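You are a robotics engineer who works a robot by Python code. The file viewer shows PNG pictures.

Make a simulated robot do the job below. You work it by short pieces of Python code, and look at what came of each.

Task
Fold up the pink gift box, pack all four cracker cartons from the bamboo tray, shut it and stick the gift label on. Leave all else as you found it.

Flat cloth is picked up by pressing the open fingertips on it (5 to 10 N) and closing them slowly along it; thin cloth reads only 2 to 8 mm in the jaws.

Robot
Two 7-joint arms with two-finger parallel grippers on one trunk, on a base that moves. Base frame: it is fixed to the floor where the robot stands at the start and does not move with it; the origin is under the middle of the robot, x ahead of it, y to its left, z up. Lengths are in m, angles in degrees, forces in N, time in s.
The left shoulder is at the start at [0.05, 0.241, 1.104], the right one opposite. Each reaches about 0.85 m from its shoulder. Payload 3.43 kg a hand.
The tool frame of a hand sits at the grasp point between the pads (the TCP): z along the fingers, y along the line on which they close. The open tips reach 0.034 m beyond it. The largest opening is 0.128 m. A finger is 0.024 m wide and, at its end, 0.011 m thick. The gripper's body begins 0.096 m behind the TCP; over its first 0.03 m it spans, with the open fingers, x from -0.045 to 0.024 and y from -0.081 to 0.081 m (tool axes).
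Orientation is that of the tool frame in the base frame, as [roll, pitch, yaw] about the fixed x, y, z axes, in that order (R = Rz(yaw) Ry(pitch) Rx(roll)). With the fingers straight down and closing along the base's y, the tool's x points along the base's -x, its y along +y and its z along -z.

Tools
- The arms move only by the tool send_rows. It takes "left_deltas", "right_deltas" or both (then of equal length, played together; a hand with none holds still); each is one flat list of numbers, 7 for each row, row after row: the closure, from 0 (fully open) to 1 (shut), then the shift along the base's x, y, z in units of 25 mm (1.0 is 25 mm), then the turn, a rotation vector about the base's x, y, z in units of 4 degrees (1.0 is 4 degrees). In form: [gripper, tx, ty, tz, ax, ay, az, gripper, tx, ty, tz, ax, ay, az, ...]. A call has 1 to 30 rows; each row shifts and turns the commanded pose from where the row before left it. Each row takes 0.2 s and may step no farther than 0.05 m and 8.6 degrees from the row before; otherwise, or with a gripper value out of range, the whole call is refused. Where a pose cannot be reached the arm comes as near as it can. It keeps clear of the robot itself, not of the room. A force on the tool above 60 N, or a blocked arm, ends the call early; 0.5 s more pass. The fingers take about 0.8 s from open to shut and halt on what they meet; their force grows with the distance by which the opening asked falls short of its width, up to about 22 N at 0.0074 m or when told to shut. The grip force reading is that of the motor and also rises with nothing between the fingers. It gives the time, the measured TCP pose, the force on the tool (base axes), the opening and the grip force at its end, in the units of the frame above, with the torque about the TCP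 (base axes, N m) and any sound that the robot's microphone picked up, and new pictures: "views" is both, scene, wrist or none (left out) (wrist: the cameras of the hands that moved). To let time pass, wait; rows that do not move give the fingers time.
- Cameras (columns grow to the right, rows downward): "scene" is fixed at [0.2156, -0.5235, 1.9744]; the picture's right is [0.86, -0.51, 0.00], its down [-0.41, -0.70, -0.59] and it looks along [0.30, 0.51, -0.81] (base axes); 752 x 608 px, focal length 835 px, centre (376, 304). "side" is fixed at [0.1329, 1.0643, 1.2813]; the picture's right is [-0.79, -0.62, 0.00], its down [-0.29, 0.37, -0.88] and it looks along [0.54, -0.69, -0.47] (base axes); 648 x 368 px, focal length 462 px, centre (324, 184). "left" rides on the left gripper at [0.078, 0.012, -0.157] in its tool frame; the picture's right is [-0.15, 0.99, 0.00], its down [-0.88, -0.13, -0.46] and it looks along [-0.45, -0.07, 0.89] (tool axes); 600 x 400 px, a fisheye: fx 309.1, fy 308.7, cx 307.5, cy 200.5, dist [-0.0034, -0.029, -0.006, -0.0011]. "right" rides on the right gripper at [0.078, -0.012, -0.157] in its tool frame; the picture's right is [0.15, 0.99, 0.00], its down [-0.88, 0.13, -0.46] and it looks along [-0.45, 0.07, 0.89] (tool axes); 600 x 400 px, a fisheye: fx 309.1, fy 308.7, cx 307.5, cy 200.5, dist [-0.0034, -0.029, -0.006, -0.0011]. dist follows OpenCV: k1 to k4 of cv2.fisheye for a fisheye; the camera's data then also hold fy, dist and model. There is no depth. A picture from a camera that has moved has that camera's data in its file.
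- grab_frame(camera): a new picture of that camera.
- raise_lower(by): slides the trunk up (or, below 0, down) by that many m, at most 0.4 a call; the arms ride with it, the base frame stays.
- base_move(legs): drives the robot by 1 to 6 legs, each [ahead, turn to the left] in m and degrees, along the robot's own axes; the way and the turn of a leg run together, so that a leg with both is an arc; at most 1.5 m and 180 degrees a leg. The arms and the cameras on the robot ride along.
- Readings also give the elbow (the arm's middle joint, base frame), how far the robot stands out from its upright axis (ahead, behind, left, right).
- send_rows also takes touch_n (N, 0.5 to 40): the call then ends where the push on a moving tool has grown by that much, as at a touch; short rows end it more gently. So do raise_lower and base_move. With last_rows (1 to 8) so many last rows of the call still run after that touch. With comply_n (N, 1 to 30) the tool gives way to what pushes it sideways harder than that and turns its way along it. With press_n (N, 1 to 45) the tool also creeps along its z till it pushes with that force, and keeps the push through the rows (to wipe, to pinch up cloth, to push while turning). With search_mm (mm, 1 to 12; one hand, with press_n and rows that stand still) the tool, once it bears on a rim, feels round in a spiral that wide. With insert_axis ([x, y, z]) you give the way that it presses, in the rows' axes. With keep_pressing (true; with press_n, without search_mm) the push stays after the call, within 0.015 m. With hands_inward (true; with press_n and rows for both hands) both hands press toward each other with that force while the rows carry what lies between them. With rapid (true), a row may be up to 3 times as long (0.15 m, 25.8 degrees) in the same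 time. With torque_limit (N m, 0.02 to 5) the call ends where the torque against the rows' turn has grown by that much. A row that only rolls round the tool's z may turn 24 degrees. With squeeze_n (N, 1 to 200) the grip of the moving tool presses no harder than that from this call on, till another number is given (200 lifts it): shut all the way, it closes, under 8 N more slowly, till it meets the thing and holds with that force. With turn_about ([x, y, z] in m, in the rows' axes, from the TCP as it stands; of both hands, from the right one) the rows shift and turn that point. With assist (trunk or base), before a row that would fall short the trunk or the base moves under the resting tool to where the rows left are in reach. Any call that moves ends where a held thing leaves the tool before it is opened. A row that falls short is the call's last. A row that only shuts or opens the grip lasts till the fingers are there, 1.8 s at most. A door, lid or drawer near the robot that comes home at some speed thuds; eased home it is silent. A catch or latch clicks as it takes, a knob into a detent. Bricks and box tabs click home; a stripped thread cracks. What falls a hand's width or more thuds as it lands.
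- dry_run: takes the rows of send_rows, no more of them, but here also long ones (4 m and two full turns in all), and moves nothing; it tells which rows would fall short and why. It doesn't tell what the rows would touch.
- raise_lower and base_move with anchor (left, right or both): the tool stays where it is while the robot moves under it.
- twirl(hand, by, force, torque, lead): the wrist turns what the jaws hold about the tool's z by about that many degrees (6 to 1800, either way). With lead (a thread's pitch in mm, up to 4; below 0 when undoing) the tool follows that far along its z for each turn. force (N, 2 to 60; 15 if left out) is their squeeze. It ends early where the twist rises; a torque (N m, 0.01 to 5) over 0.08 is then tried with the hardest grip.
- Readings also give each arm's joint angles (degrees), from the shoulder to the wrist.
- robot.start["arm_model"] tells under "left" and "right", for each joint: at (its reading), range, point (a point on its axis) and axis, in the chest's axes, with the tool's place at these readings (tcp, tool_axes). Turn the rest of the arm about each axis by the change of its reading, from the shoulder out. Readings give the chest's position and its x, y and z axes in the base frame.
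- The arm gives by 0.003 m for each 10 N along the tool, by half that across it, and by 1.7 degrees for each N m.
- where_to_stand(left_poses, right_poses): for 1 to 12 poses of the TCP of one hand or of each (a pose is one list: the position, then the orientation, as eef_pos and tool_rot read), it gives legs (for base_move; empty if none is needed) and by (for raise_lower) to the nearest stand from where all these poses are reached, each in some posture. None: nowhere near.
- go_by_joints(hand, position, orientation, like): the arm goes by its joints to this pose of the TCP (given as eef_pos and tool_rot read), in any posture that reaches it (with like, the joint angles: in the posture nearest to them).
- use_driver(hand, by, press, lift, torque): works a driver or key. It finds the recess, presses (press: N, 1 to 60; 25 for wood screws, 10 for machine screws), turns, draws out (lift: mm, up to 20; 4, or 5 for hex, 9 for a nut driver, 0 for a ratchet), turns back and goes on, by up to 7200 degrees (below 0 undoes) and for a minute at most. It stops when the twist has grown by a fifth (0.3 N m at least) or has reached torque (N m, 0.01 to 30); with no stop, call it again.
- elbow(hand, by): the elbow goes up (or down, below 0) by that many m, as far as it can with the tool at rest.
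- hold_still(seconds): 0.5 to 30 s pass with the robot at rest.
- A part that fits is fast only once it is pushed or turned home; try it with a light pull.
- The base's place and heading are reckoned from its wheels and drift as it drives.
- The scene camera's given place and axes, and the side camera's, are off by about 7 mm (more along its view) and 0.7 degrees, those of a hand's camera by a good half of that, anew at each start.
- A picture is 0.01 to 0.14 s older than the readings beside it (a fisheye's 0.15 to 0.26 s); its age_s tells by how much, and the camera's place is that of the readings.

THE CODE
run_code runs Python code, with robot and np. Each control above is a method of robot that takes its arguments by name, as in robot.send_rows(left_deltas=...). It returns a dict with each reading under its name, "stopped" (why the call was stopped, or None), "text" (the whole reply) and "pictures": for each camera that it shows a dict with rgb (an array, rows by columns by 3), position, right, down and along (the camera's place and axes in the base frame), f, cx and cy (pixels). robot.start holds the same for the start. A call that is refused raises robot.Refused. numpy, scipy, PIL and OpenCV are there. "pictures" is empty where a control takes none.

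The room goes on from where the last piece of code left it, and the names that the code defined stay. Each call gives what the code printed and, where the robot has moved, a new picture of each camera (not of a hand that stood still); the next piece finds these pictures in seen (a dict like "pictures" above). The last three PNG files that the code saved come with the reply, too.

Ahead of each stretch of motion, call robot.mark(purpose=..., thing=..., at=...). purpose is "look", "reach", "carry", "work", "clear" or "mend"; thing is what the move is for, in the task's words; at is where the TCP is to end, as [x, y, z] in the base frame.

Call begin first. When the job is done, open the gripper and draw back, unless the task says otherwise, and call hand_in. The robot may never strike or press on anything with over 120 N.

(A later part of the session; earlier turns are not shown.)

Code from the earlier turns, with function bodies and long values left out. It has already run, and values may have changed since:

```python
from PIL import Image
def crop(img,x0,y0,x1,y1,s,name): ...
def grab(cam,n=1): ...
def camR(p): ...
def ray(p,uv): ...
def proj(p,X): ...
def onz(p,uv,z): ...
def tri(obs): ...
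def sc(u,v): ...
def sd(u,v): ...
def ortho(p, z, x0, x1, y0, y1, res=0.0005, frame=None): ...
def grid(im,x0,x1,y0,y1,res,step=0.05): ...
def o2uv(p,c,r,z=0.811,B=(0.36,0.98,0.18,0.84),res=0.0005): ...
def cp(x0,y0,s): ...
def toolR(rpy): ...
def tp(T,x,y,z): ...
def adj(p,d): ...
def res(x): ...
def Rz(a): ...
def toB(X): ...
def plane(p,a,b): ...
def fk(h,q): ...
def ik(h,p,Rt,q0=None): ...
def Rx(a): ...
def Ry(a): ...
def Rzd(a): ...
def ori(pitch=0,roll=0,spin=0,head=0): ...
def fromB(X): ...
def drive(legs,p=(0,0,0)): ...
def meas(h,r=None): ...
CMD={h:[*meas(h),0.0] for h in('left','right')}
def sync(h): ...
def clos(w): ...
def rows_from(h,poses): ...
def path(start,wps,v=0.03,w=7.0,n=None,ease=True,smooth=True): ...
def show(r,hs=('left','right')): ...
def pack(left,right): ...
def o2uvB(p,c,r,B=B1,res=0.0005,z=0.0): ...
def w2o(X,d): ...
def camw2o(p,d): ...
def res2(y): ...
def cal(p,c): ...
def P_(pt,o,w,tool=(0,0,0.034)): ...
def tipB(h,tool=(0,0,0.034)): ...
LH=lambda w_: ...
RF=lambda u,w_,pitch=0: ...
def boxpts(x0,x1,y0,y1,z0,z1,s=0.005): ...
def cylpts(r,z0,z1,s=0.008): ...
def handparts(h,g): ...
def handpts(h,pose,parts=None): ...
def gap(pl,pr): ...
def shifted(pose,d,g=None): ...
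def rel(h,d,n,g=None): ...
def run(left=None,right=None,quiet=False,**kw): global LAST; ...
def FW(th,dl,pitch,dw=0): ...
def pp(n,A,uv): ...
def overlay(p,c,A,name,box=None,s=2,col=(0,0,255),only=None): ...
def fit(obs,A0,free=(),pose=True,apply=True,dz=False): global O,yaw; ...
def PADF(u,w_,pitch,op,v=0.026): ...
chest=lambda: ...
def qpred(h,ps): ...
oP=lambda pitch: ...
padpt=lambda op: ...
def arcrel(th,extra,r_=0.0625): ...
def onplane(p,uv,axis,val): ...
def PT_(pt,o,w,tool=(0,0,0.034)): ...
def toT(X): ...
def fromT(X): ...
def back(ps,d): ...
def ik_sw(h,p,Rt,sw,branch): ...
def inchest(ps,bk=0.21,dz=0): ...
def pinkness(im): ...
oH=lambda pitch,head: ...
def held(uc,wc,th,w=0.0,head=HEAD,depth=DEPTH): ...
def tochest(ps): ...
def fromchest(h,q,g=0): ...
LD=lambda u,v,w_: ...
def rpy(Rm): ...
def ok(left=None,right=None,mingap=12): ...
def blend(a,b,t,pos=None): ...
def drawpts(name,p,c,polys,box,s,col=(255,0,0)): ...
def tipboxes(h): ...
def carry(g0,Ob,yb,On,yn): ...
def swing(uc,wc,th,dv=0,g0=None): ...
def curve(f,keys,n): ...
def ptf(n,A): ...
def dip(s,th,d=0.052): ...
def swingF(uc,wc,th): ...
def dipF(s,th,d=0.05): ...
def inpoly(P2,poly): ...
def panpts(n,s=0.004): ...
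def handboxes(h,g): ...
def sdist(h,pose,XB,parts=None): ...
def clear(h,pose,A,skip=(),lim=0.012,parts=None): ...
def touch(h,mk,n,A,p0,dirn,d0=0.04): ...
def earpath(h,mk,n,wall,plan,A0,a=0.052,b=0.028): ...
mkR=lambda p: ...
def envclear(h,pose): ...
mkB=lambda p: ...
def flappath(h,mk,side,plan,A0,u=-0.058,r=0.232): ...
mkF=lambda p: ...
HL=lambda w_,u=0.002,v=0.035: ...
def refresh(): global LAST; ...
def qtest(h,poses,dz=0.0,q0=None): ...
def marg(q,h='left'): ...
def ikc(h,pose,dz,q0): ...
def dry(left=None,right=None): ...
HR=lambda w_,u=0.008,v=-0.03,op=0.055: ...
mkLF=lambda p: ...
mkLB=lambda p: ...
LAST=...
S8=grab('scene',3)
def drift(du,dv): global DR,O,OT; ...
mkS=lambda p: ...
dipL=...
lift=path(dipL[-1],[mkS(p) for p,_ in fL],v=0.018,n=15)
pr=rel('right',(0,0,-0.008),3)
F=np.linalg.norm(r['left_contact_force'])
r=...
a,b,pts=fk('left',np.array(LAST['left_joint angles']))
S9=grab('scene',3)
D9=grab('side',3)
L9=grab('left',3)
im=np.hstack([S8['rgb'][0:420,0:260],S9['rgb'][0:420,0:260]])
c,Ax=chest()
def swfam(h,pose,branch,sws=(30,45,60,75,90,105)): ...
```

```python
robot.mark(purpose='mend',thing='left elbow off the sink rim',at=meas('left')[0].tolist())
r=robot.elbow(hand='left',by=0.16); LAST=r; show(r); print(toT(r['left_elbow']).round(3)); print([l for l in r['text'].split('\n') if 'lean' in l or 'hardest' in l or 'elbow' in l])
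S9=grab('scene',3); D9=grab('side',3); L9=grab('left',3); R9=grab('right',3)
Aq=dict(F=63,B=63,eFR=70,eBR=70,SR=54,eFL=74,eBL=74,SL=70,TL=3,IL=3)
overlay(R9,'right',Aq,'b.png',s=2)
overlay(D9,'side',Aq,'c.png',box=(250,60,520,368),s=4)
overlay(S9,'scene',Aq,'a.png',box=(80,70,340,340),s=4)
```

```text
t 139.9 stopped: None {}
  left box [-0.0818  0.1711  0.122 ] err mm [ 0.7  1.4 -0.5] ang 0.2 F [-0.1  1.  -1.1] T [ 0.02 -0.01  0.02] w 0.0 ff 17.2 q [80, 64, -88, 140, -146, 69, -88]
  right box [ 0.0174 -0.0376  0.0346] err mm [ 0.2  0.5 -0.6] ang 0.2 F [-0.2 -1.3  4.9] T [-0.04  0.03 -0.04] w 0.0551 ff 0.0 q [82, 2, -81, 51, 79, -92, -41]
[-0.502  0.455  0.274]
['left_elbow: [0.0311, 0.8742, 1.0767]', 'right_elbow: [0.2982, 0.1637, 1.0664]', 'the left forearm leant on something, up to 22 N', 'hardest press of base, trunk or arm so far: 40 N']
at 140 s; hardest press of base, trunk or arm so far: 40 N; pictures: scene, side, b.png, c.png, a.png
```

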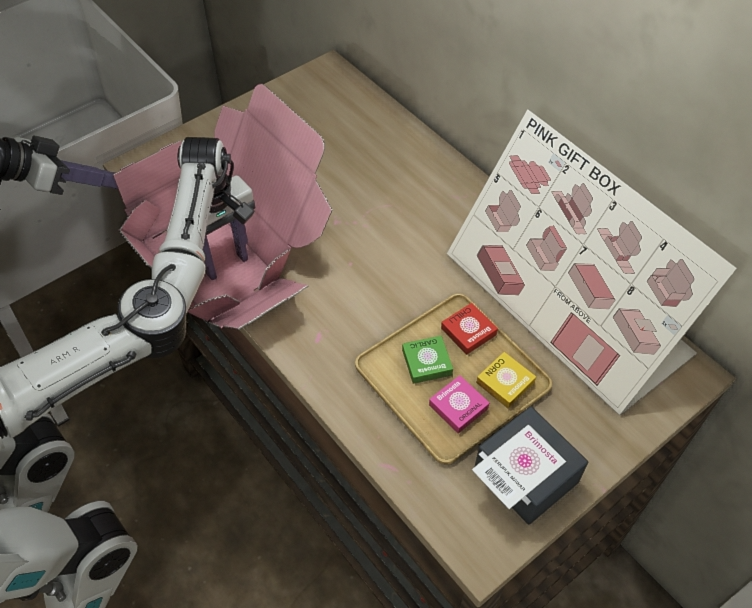

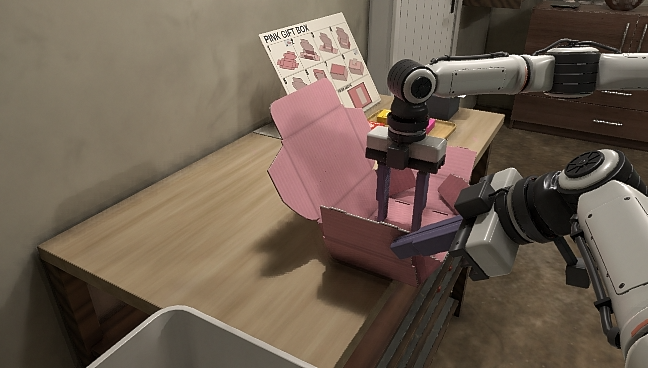

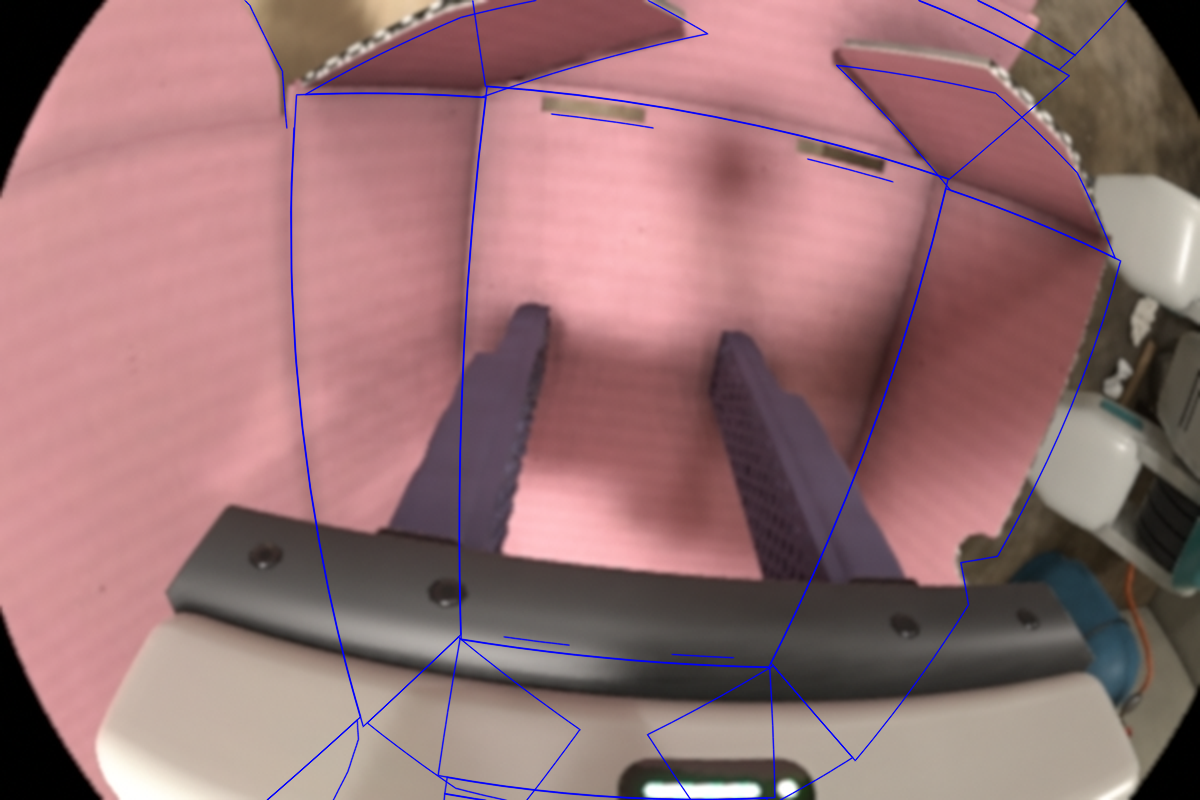

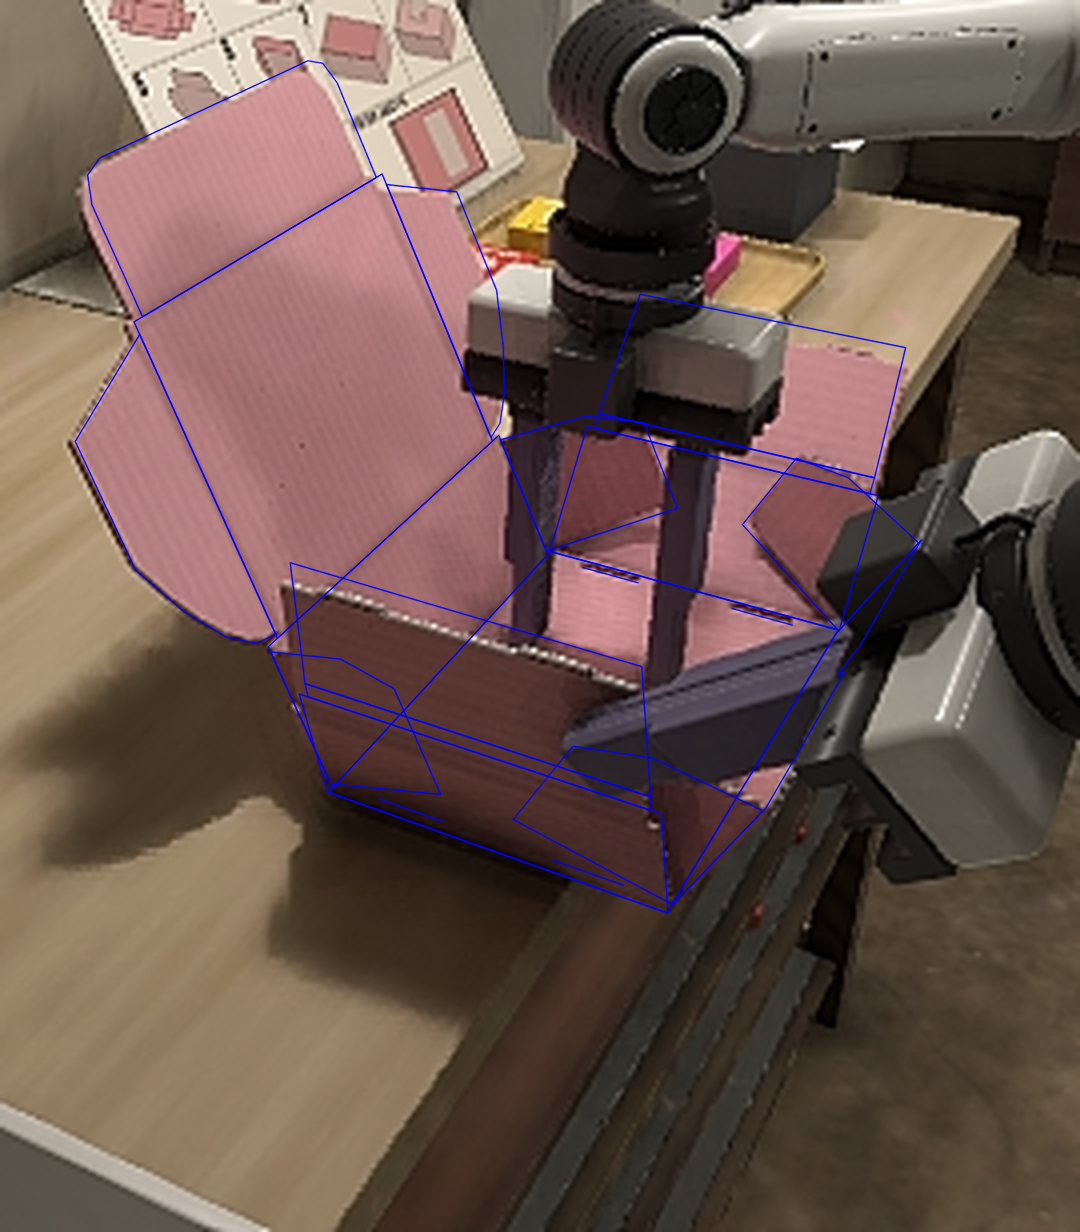

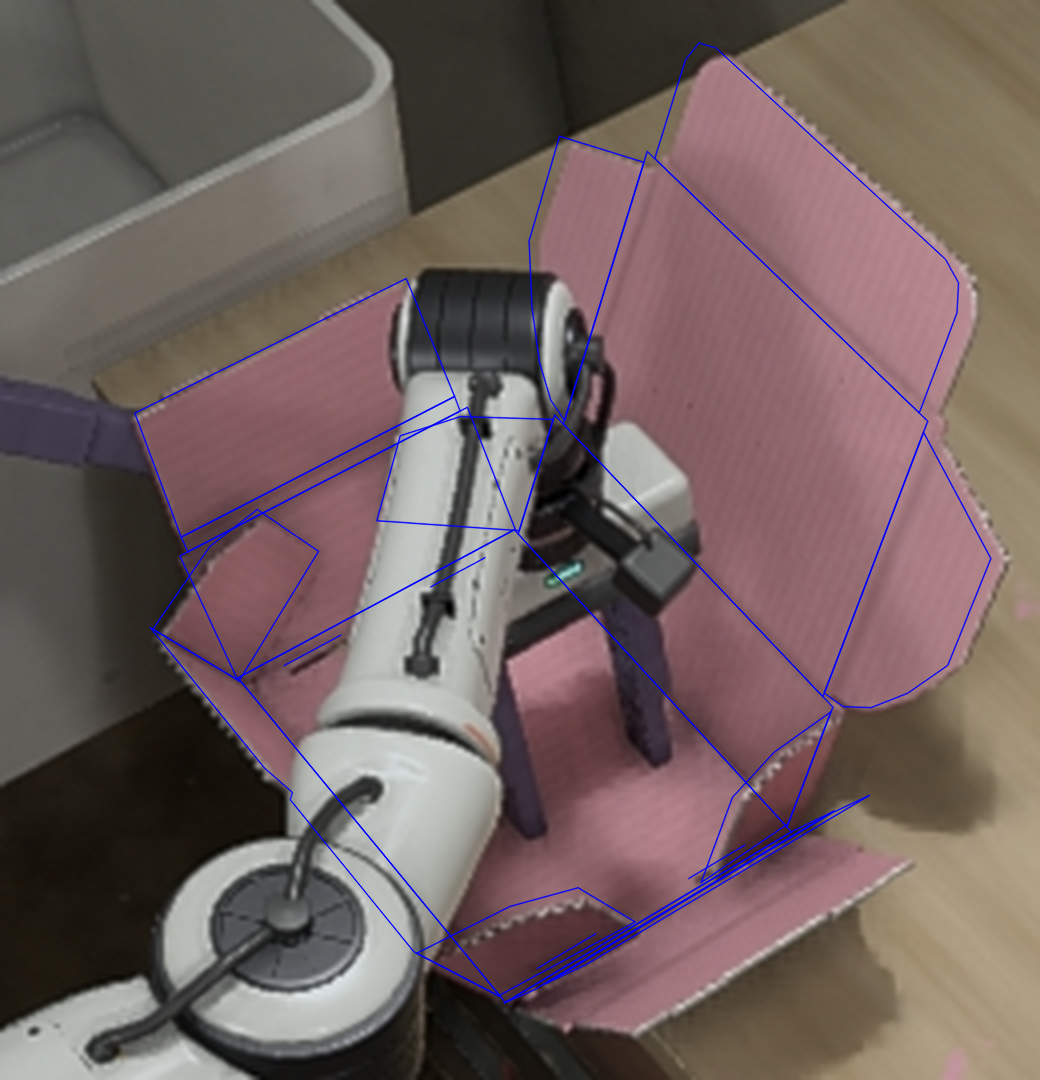

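```python
cR=cp(0,0,2); cS=cp(80,70,4); cD=cp(250,60,4)
obs=[(R9,'right','base',(0.0543,-0.1093),cR(542,104)),(R9,'right','base',(0.024,-0.1093),cR(646,116)),(R9,'right','base',(-0.024,-0.1093),cR(798,147)),(R9,'right','base',(-0.0543,-0.1093),cR(885,166)),
 (R9,'right','eFR',(-0.0765,-0.1825),cR(835,52)),(R9,'right','eFR',(-0.124,-0.1825),cR(992,64)),(R9,'right','eBR',(0.0765,-0.1825),cR(686,36)),(R9,'right','F',(-0.142,-0.011),cR(999,533)),
 (S9,'scene','dR',(0.259,-0.1637),cS(1006,556)),(S9,'scene','dL',(0.259,0.1637),cS(567,141)),(S9,'scene','IR',(0.068,-0.257),cS(912,863)),(S9,'scene','IR',(-0.068,-0.257),cS(634,1033)),
 (S9,'scene','IL',(-0.068,0.257),cS(135,415)),(D9,'side','IL',(0.068,0.257),cD(283,583)),(D9,'side','dL',(0.259,0.1637),cD(72,441))]
Aq=fit(obs,dict(Aq,TL=0,IL=0),free=('F','B','eFR','eBR','SR','SL'))
sync('left'); sync('right')
def mkI(h,p,W,o): # point = middle of the tip of the finger nearer to the box's middle (closing along v)
    s=-1 if h=='left' else 1
    if (o@[0,1,0])[1]<0: s=-s
    return P_(p,o,W,tool=(0,s*(W/2+0.005),0.034))
def flapkey(sg,u,r,o,W,bend=2):
    A_=dict(Aq,SL=sg,TL=bend,IL=0); mk=lambda p:mkI('left',p,W,o)
    p0=pp('IL',A_,[(u,r,0)])[0]; nr=-ptf('IL',A_)[0][:,2]
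    p=touch('left',mk,'IL',A_,p0,nr,0.05); print(sg,p.round(3),clear('left',mk(p),A_)); return mk(p)
k1=[flapkey(78,-0.05,0.228,ori(42,-15,0),0),flapkey(91,-0.04,0.230,ori(31,-15,0),0),flapkey(103,-0.028,0.232,ori(20,-15,0),0.0)]
k2=[flapkey(88,-0.015,0.236,ori(11,-14,0),0.02,0),flapkey(70,-0.005,0.240,ori(6,-13,0),0.045,0),flapkey(54,0,0.240,ori(5,-12,0),0.055,0),flapkey(40,0,0.238,ori(5,-12,0),0.055,0)]
```

```text
shift mm [ 1.6 -3.5 -0. ] turn 0.99 {'F': 61.5, 'B': 61.3, 'eFR': 69.3, 'eBR': 74.0, 'SR': 41.6, 'SL': 68.9} res [[-0.9, 0.1], [-1.6, -0.1], [0.3, -1.4], [0.5, -0.0], [-2.4, -3.4], [1.0, 2.2], [3.6, -0.5], [1.8, 4.4], [0.9, -0.8], [0.1, -0.8], [1.6, -1.5], [1.9, -0.4], [-1.7, -0.6], [-0.1, -0.9], [-0.9, 0.8]]
78 [-0.05   0.145  0.109] {'IL': (0, 'f-')}
91 [-0.04   0.119  0.114] {'IL': (0, 'f-')}
103 [-0.028  0.094  0.114] {'IL': (0, 'f-')}
88 [-0.015  0.125  0.12 ] {'IL': (0, 'f-')}
70 [-0.005  0.168  0.113] {'IL': (0, 'f-')}
54 [0.    0.202 0.091] {'IL': (0, 'f-')}
40 [0.    0.23  0.054] {'IL': (0, 'f-r')}
at 140 s; hardest press of base, trunk or arm so far: 40 N; pictures: none, as the robot has not moved
```

```python
for n,su in(('eFR',-1),('eBR',1)):
    for phi,psi in((61.5,71),(70,72),(80,80),(90,90)):
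        A_=dict(Aq,F=phi,B=phi); A_[n]=psi
        print(n,phi,pp(n,A_,[(su*0.14,-0.1125),(su*0.137,-0.157),(su*0.124,-0.1825),(su*0.0765,-0.1825)]).round(4).tolist())
oE=ori(0,5,90); HE=lambda v,w_,W,u=0.0:P_((u,v,w_),oE,W)
oRo=ori(5,-12,0)
k2[-1]=mkI('left',(0,0.243,0.076),0.055,oRo)
Ll=path(CMD['left'],k1,v=0.016,w=6,n=7); Ll+=path(Ll[-1],k2,v=0.025,n=9)
Rr=rel('right',(0,0,-0.005),2); Rr+=[Rr[-1]]*12
Rr+=path(Rr[-1],[P_((0.008,-0.045,0.07),ori(0,0,90),0.075),P_((0.002,-0.085,0.105),oE,0.10),HE(-0.122,0.100,0.104),HE(-0.126,0.086,0.104)],v=0.028,n=10); Rr+=[Rr[-1]]*2
Ar=dict(Aq,SL=50)
for l in Rr[14:]: print(toB(l[0]+l[1]@[0,0,.034]).round(3),clear('right',l,Ar))
print([q[0] for q in qtest('left',Ll)][::3])
if ok(Ll,Rr):
    robot.mark(purpose='work',thing='pink gift box (crease the left side flap; right hand goes to the right ears)',at=Ll[-1][0].tolist())
    r=run(Ll,Rr); print('elbow',toT(r['left_elbow']).round(3))
```

```text
eFR 61.5 [[-0.1058, -0.1125, 0.0576], [-0.0673, -0.127, 0.075], [-0.04, -0.1353, 0.0751], [-0.0173, -0.1353, 0.0333]]
eFR 70 [[-0.0969, -0.1125, 0.0615], [-0.0561, -0.1263, 0.0732], [-0.0289, -0.1341, 0.0693], [-0.0126, -0.1341, 0.0246]]
eFR 80 [[-0.0859, -0.1125, 0.0645], [-0.0422, -0.1202, 0.0692], [-0.0152, -0.1247, 0.0607], [-0.007, -0.1247, 0.0139]]
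eFR 90 [[-0.0745, -0.1125, 0.0655], [-0.03, -0.1125, 0.0625], [-0.0045, -0.1125, 0.0495], [-0.0045, -0.1125, 0.002]]
eBR 61.5 [[0.1058, -0.1125, 0.0576], [0.0673, -0.127, 0.075], [0.04, -0.1353, 0.0751], [0.0173, -0.1353, 0.0333]]
eBR 70 [[0.0969, -0.1125, 0.0615], [0.0561, -0.1263, 0.0732], [0.0289, -0.1341, 0.0693], [0.0126, -0.1341, 0.0246]]
eBR 80 [[0.0859, -0.1125, 0.0645], [0.0422, -0.1202, 0.0692], [0.0152, -0.1247, 0.0607], [0.007, -0.1247, 0.0139]]
eBR 90 [[0.0745, -0.1125, 0.0655], [0.03, -0.1125, 0.0625], [0.0045, -0.1125, 0.0495], [0.0045, -0.1125, 0.002]]
[ 0.014 -0.036  0.004] {'base': (4, 'f+')}
[ 0.013 -0.038  0.022] {}
[ 0.011 -0.041  0.043] {}
[ 0.008 -0.047  0.063] {}
[ 0.006 -0.057  0.08 ] {}
[ 0.004 -0.072  0.094] {}
[ 0.002 -0.089  0.101] {}
[ 0.001 -0.109  0.1  ] {}
[ 0.    -0.123  0.094] {}
[ 0.    -0.126  0.086] {'eFR': (11, 'f+'), 'eBR': (10, 'f-')}
[ 0.    -0.126  0.086] {'eFR': (11, 'f+'), 'eBR': (10, 'f-')}
[ 0.    -0.126  0.086] {'eFR': (11, 'f+'), 'eBR': (10, 'f-')}
[[81, 63, -87, 138, -142, 70, -89], [88, 52, -82, 124, -115, 73, -101], [90, 42, -80, 107, -99, 78, -112], [91, 43, -79, 92, -88, 85, -129], [89, 46, -79, 83, -85, 88, -142], [87, 51, -80, 80, -85, 87, -150]]
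rows 26 min gap 72 | every row is in reach
t 145.8 stopped: None {}
  left box [-0.0035  0.28    0.1036] err mm [-0.5 -1.8  1.2] ang 0.3 F [ 0.3 -0.1 -0.4] T [-0.02 -0.06 -0.01] w 0.0548 ff 0.1 q [88, 51, -82, 80, -84, 86, -150]
  right box [ 0.0006 -0.1274  0.1182] err mm [ 0.6  1.5 -1.7] ang 0.3 F [-0.2  0.4  0.2] T [ 0.   -0.04  0.01] w 0.1042 ff 0.1 q [86, 22, -74, 71, 86, -99, -42]
elbow [-0.441  0.414  0.298]
at 146 s; hardest press of base, trunk or arm so far: 40 N; pictures: scene, right, left, side
```

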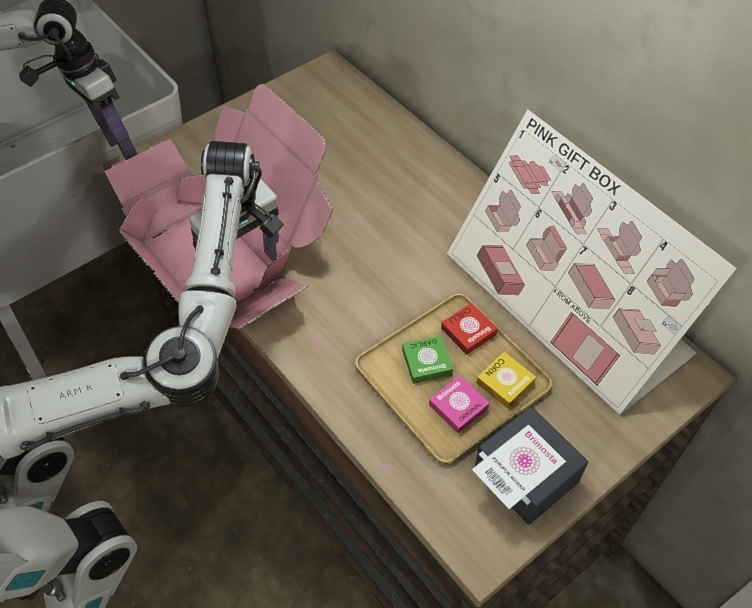

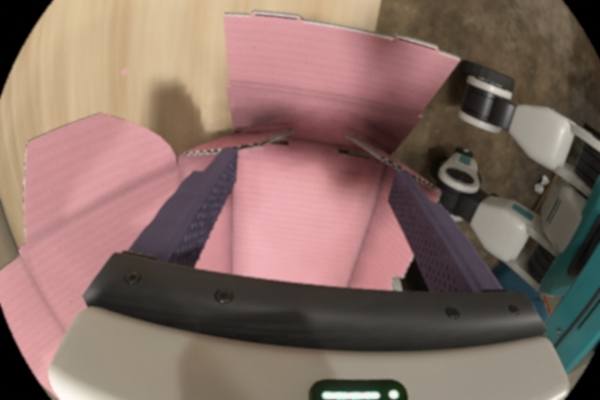

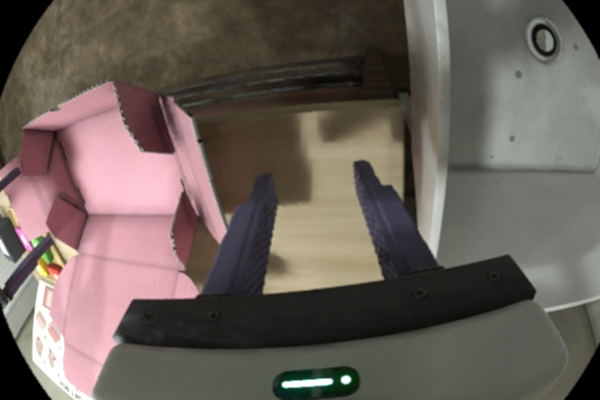

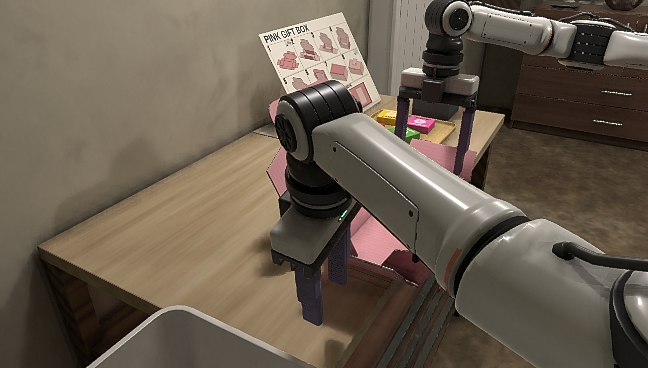

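```python
S9=grab('scene',3); L9=grab('left',4); R9=grab('right',4)
Aq.update(SL=50,eFL=70,eBL=70)
bx=(140,0,500,240); overlay(R9,'right',Aq,'a.png',box=bx,s=4); drawpts('a.png',R9,'right',tipboxes('right'),np.array(bx),4)
bx=(0,50,300,330); overlay(L9,'left',Aq,'b.png',box=bx,s=4)
bx=(90,110,330,340); overlay(S9,'scene',Aq,'c.png',box=bx,s=5)
```

```text
at 146 s; hardest press of base, trunk or arm so far: 40 N; pictures: a.png, b.png, c.png
```

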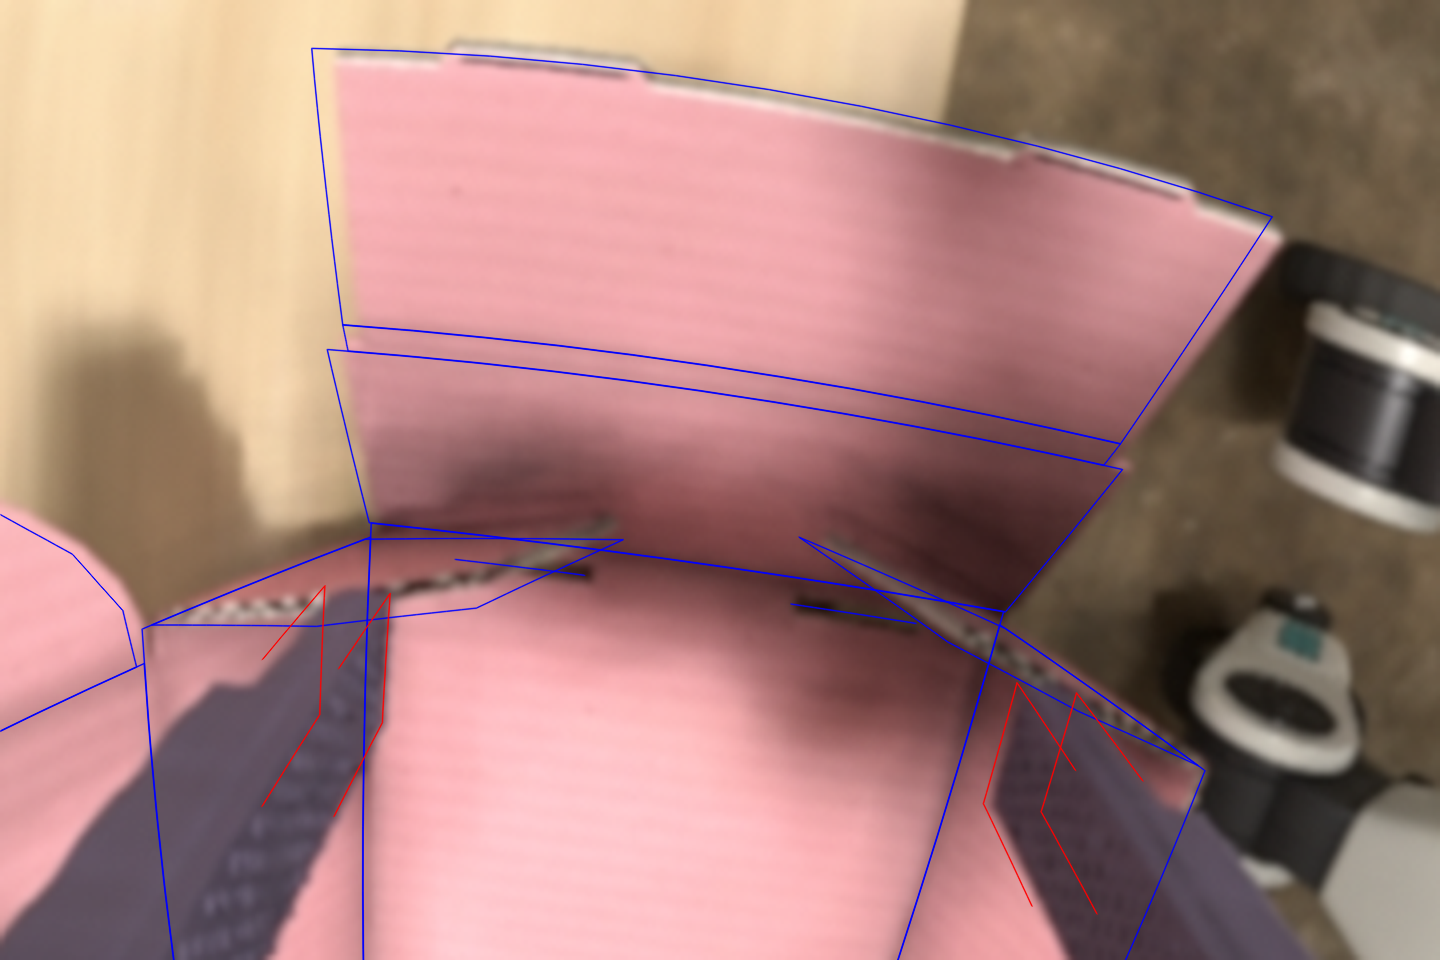

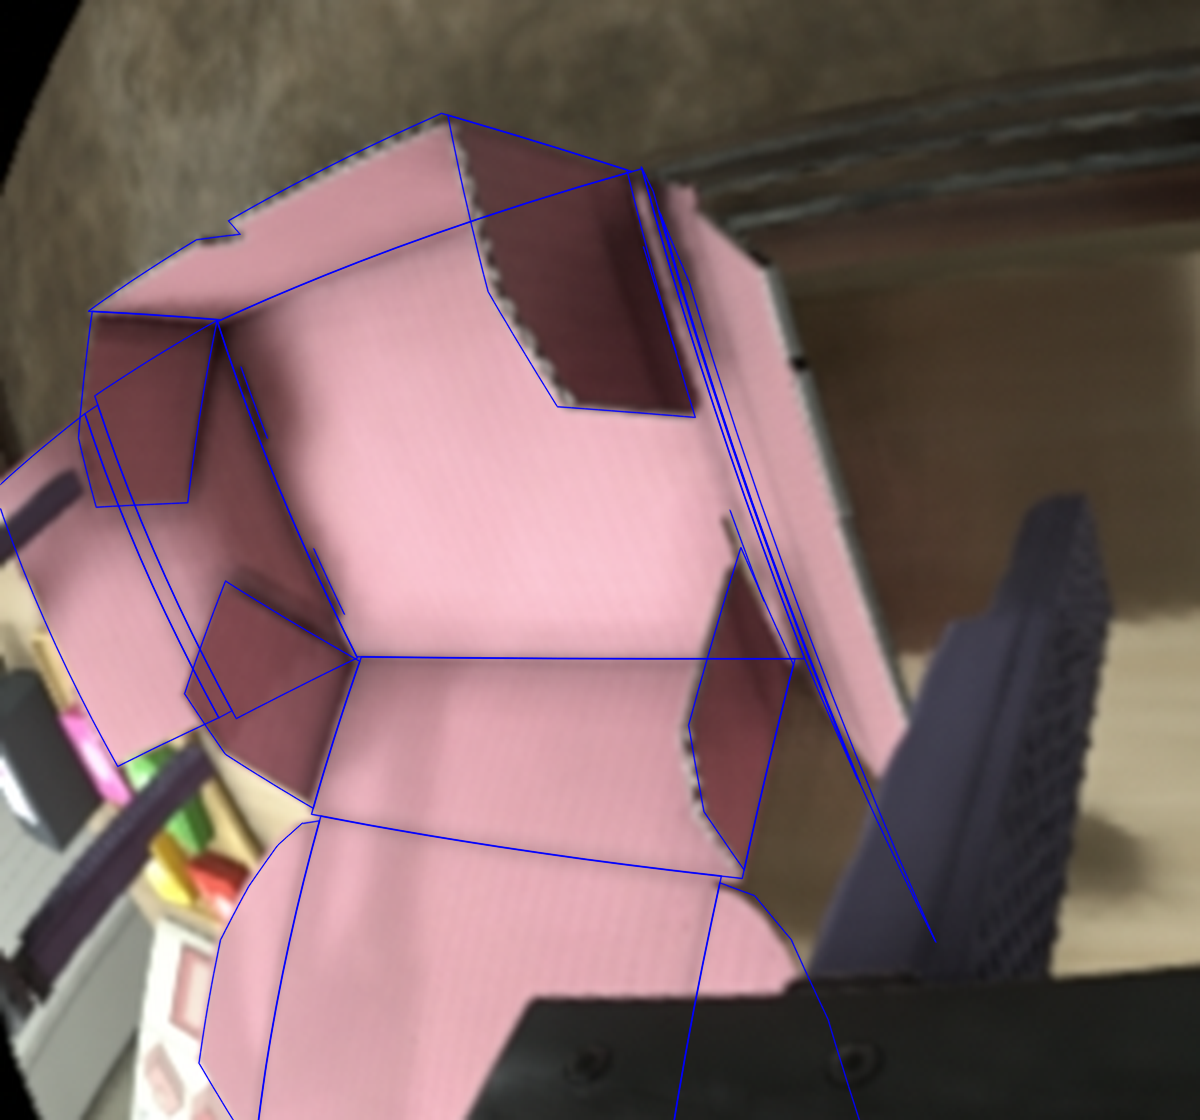

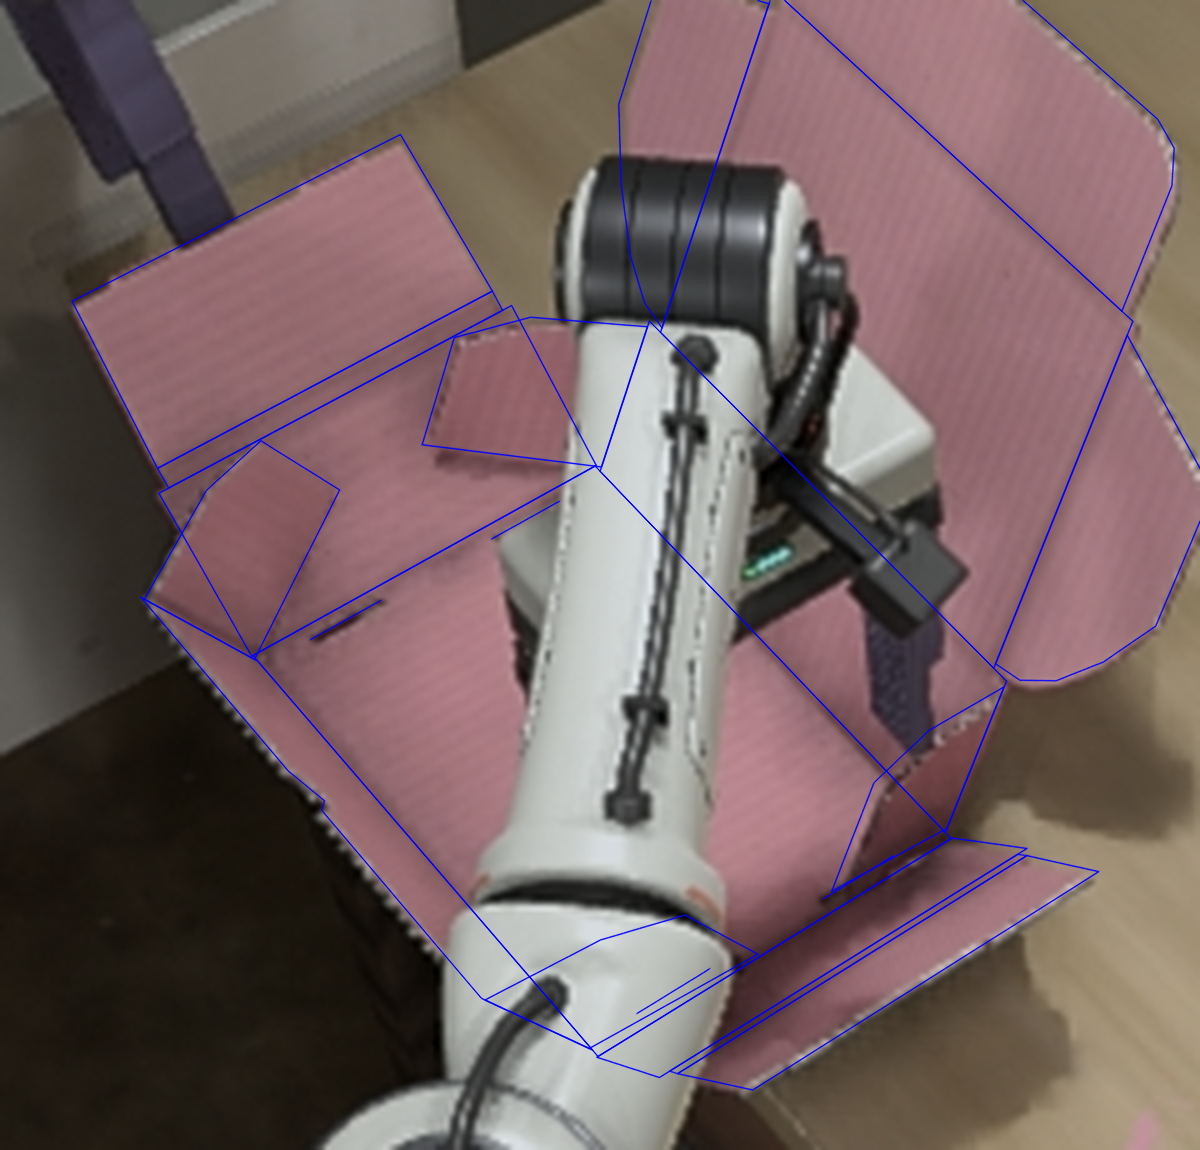

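```python
keys=[(61.5,-0.129,0.0742,0.124),(70,-0.1265,0.0722,0.102),(80,-0.1205,0.068,0.074),(90,-0.1145,0.0618,0.052)]
ph=np.array([63,66,70,74,78,81.5,85,88,90]); K=np.array(keys)
f=lambda a,j:float(np.interp(a,K[:,0],K[:,j]))
Rr=[HE(-0.128,0.083,0.124),HE(-0.129,0.079,0.124),HE(-0.129,0.076,0.124),HE(-0.129,0.0742,0.122)]
lead=np.r_[ph[1:],90]
Rr+=[HE(f(a,1),f(a,2),f(b,3)) for a,b in zip(ph,lead)]
Rr+=[Rr[-1]]*2
if ok(None,Rr):
    robot.mark(purpose='work',thing='pink gift box (draw the front and back walls upright by the right ears)',at=Rr[-1][0].tolist())
    r=run(None,Rr)
    S9=grab('scene',3); L9=grab('left',4); R9=grab('right',4)
    Aq.update(F=89,B=89,SL=45,eFL=87,eBL=87,eFR=88,eBR=88)
    bx=(140,0,500,240); overlay(R9,'right',Aq,'a.png',box=bx,s=4)
    bx=(0,50,300,330); overlay(L9,'left',Aq,'b.png',box=bx,s=4)
    bx=(90,80,330,340); overlay(S9,'scene',Aq,'c.png',box=bx,s=4)
```

```text
rows 15 min gap 317 | every row is in reach
t 149.6 stopped: None {}
  left box [-0.0054  0.2806  0.1029] err mm [-2.4 -1.2  0.5] ang 0.3 F [ 0.2 -0.1  0.2] T [ 0.01 -0.01 -0.03] w 0.0548 ff 0.1 q [88, 51, -82, 80, -84, 86, -150]
  right box [-0.0006 -0.1177  0.1021] err mm [-0.6 -0.3  6.4] ang 0.6 F [-0.5 -2.6 12.7] T [-0.11  0.02  0.  ] w 0.0506 ff 0.1 q [85, 21, -75, 71, 84, -97, -41]
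at 150 s; hardest press of base, trunk or arm so far: 40 N; pictures: scene, right, side, a.png, b.png, c.png
```

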